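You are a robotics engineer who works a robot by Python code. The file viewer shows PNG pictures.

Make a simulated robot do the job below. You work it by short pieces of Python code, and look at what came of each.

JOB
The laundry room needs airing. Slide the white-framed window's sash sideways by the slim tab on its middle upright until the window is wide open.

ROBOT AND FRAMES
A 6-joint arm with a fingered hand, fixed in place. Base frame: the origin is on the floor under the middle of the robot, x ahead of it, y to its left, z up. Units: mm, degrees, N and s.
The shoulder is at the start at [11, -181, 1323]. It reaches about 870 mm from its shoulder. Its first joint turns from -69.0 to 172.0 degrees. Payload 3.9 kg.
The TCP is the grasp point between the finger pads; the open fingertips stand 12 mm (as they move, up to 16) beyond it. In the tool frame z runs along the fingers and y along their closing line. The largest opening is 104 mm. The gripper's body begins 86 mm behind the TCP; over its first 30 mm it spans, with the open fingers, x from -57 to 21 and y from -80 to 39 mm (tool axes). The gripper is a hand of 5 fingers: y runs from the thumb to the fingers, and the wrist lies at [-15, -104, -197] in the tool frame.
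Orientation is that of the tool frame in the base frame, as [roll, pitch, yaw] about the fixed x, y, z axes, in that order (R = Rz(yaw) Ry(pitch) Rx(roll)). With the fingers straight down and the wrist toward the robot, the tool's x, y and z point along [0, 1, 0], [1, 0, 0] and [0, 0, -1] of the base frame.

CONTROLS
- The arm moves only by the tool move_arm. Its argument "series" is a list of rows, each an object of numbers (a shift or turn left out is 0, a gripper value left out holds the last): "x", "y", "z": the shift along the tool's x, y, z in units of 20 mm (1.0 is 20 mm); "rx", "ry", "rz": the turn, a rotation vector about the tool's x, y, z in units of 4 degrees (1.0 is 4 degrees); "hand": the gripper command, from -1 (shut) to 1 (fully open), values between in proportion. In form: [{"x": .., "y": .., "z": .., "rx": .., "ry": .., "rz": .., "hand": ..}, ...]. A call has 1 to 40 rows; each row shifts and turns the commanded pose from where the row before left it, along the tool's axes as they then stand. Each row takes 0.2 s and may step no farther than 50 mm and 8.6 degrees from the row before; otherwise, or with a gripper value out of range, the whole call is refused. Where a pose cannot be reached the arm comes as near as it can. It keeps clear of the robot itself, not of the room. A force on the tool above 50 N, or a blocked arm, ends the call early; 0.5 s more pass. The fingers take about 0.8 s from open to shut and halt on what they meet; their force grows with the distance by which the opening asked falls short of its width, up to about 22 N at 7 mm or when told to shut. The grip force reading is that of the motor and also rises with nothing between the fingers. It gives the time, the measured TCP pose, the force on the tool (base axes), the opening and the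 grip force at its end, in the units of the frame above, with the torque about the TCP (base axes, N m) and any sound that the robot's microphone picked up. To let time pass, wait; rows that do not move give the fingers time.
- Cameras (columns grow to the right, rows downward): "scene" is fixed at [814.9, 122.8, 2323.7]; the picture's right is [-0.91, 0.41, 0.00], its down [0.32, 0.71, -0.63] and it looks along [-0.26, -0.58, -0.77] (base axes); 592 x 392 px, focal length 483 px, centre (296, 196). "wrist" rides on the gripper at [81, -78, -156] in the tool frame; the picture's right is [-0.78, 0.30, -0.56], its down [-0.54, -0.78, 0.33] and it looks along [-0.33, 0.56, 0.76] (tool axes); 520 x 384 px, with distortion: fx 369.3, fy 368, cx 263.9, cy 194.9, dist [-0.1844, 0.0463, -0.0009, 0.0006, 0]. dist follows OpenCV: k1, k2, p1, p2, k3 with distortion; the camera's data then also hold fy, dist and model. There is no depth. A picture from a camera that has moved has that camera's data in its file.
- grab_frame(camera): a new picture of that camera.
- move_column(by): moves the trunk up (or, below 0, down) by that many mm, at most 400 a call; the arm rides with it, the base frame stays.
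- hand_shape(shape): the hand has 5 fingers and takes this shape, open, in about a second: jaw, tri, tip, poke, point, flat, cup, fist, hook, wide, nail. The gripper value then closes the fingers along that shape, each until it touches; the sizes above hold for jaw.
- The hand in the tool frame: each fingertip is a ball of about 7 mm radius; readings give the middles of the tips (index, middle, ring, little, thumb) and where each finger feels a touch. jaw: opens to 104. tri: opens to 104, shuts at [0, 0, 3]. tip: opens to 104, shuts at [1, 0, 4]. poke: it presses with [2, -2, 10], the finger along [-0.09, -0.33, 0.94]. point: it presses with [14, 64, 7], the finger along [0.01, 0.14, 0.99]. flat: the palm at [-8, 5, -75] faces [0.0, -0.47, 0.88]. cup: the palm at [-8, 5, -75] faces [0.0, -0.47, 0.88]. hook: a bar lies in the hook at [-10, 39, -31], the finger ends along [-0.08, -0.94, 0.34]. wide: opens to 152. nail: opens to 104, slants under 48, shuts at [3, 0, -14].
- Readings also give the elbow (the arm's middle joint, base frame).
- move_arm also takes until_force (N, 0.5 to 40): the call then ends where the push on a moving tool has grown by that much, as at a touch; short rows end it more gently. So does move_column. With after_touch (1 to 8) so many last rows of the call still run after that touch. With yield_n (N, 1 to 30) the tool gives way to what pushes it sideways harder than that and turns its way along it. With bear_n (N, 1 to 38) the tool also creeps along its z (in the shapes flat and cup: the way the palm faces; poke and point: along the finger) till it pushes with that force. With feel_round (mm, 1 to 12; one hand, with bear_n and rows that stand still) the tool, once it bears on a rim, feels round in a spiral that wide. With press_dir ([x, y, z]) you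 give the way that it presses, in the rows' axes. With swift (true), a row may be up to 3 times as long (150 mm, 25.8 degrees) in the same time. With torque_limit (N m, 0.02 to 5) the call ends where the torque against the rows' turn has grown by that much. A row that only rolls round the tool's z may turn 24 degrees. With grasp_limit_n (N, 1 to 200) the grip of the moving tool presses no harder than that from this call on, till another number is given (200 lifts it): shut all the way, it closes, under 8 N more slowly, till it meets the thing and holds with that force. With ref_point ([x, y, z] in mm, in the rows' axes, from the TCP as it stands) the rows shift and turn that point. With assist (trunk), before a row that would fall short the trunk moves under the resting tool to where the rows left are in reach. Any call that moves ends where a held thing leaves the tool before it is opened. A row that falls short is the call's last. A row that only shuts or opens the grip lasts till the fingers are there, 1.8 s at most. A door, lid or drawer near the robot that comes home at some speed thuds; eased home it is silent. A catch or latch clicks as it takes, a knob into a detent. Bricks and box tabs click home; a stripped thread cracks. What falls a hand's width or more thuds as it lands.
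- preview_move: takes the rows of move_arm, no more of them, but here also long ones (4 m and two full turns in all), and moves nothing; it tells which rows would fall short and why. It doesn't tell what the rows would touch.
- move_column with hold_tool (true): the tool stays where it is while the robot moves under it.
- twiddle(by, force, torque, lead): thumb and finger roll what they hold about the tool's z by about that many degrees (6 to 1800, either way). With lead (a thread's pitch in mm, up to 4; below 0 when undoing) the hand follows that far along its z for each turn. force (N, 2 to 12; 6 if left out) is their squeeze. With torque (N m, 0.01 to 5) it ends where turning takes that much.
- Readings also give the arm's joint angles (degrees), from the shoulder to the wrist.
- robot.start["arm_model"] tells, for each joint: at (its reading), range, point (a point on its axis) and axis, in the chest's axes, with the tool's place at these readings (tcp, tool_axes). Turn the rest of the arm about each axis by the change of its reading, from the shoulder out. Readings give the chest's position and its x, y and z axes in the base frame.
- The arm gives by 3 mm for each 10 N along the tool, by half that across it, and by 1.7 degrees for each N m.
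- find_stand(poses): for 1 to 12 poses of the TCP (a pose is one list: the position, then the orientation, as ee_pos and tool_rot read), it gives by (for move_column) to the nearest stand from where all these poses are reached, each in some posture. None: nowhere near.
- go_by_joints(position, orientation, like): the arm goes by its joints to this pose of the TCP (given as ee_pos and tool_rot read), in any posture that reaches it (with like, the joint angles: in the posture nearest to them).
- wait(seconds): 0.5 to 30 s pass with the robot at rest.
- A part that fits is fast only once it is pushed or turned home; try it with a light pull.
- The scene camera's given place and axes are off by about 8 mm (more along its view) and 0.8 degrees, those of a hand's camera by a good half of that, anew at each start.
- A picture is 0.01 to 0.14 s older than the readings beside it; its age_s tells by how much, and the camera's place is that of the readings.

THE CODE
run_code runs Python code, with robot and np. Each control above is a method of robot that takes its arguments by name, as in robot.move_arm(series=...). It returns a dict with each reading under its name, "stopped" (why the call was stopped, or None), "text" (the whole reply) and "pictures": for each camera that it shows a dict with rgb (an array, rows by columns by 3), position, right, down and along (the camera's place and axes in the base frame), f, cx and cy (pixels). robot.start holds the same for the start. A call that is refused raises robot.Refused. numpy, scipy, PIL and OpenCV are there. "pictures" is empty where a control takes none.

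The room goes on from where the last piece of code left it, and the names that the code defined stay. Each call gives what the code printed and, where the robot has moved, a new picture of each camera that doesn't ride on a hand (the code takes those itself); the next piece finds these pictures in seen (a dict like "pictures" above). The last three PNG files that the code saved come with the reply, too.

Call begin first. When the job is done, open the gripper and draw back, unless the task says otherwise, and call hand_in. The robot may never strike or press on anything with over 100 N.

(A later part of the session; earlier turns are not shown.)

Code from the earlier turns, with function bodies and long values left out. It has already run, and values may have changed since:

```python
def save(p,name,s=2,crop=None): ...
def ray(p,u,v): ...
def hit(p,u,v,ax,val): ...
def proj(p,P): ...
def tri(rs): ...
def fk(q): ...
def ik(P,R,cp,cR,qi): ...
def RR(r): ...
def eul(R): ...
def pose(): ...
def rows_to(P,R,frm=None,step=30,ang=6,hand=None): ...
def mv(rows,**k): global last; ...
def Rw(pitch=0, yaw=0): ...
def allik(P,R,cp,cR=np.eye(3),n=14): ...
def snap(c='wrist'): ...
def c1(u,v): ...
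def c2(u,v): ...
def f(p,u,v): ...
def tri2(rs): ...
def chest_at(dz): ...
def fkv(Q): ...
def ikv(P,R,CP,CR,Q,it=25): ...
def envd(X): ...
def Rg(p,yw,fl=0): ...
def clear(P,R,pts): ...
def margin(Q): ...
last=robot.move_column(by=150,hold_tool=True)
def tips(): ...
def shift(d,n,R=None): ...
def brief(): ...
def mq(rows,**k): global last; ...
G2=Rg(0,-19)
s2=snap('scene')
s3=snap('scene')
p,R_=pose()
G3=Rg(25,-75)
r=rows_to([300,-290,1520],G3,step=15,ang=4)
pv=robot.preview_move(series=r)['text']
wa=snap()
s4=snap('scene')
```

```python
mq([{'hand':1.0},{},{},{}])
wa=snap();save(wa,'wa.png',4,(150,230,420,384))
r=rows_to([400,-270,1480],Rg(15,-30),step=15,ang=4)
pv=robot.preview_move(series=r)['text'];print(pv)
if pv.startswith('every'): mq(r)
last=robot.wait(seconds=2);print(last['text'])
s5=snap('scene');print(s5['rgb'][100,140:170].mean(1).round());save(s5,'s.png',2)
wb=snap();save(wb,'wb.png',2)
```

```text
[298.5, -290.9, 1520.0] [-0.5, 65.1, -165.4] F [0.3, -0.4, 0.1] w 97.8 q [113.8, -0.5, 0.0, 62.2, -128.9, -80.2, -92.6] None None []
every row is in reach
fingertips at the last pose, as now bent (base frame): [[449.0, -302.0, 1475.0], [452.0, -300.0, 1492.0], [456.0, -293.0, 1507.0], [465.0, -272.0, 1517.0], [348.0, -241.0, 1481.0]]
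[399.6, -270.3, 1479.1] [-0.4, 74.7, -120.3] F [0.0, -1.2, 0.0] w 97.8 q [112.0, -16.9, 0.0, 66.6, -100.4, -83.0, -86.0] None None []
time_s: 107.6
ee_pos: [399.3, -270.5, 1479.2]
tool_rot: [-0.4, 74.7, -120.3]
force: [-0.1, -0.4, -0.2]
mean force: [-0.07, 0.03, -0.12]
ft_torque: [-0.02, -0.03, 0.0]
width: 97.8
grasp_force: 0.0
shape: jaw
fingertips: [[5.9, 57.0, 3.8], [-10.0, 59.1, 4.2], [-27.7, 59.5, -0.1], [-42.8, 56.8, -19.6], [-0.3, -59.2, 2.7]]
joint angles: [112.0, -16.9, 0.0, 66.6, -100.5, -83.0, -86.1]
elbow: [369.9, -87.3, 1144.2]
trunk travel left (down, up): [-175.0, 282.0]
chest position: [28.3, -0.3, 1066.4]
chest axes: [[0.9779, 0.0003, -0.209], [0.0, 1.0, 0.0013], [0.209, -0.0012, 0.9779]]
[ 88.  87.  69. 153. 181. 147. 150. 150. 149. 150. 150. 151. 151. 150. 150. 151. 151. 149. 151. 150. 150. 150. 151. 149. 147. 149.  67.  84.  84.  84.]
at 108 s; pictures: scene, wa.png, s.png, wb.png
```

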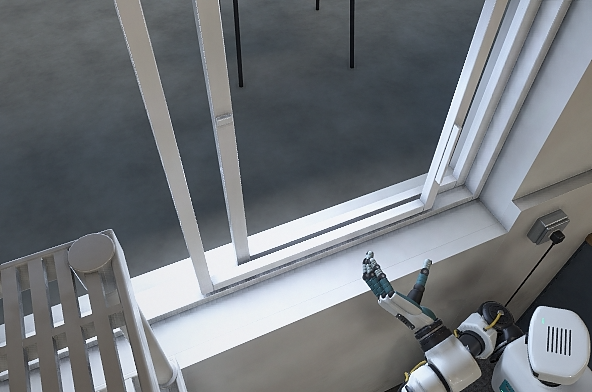

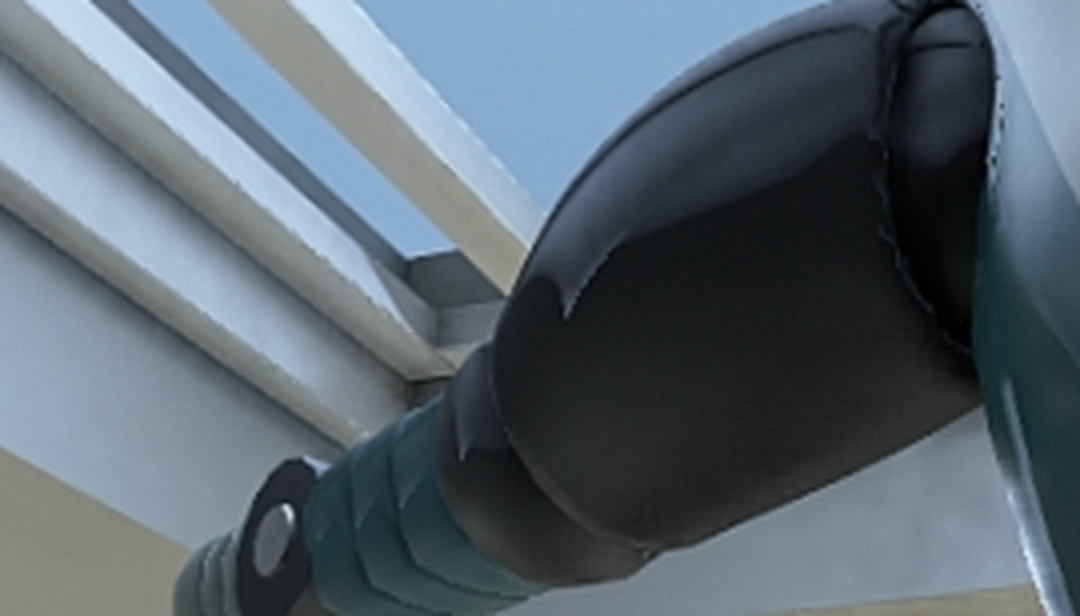

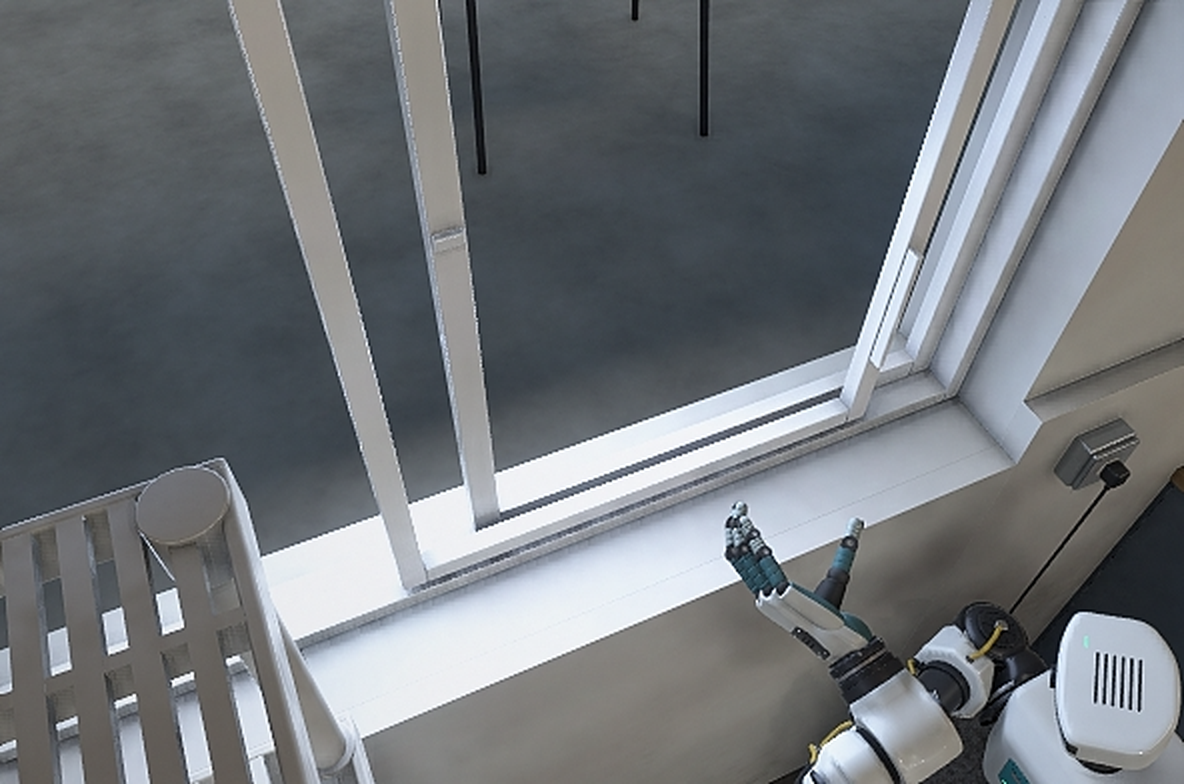

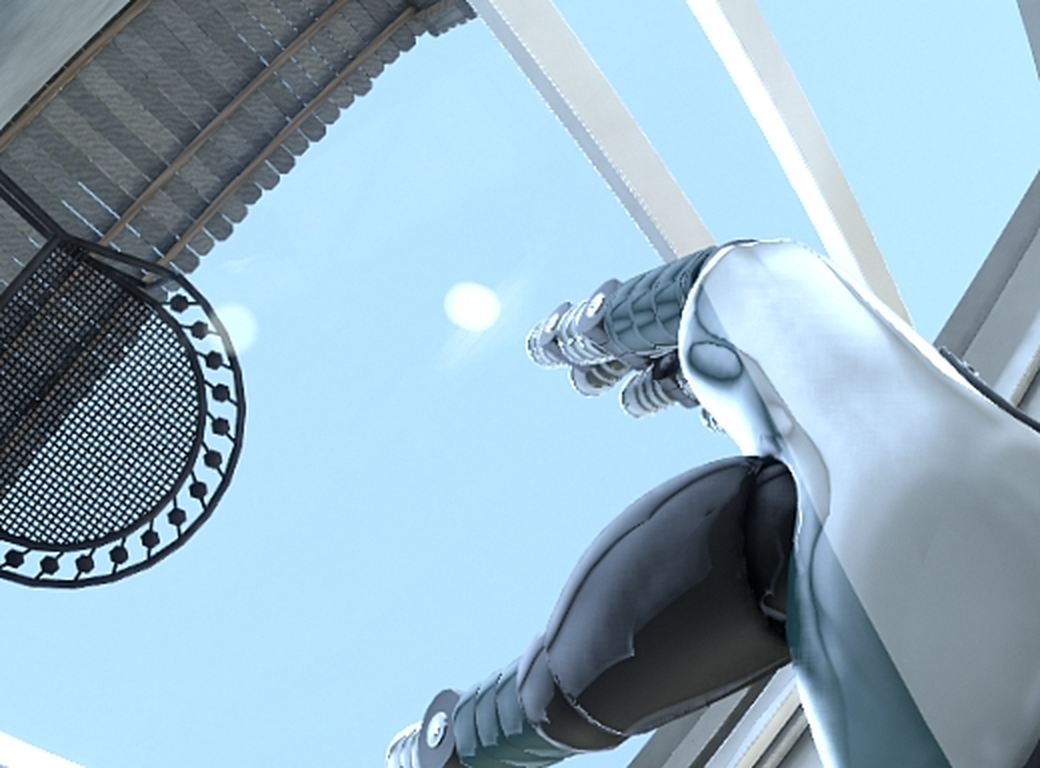

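Request:
hand_in()

```text
Handed in.
```

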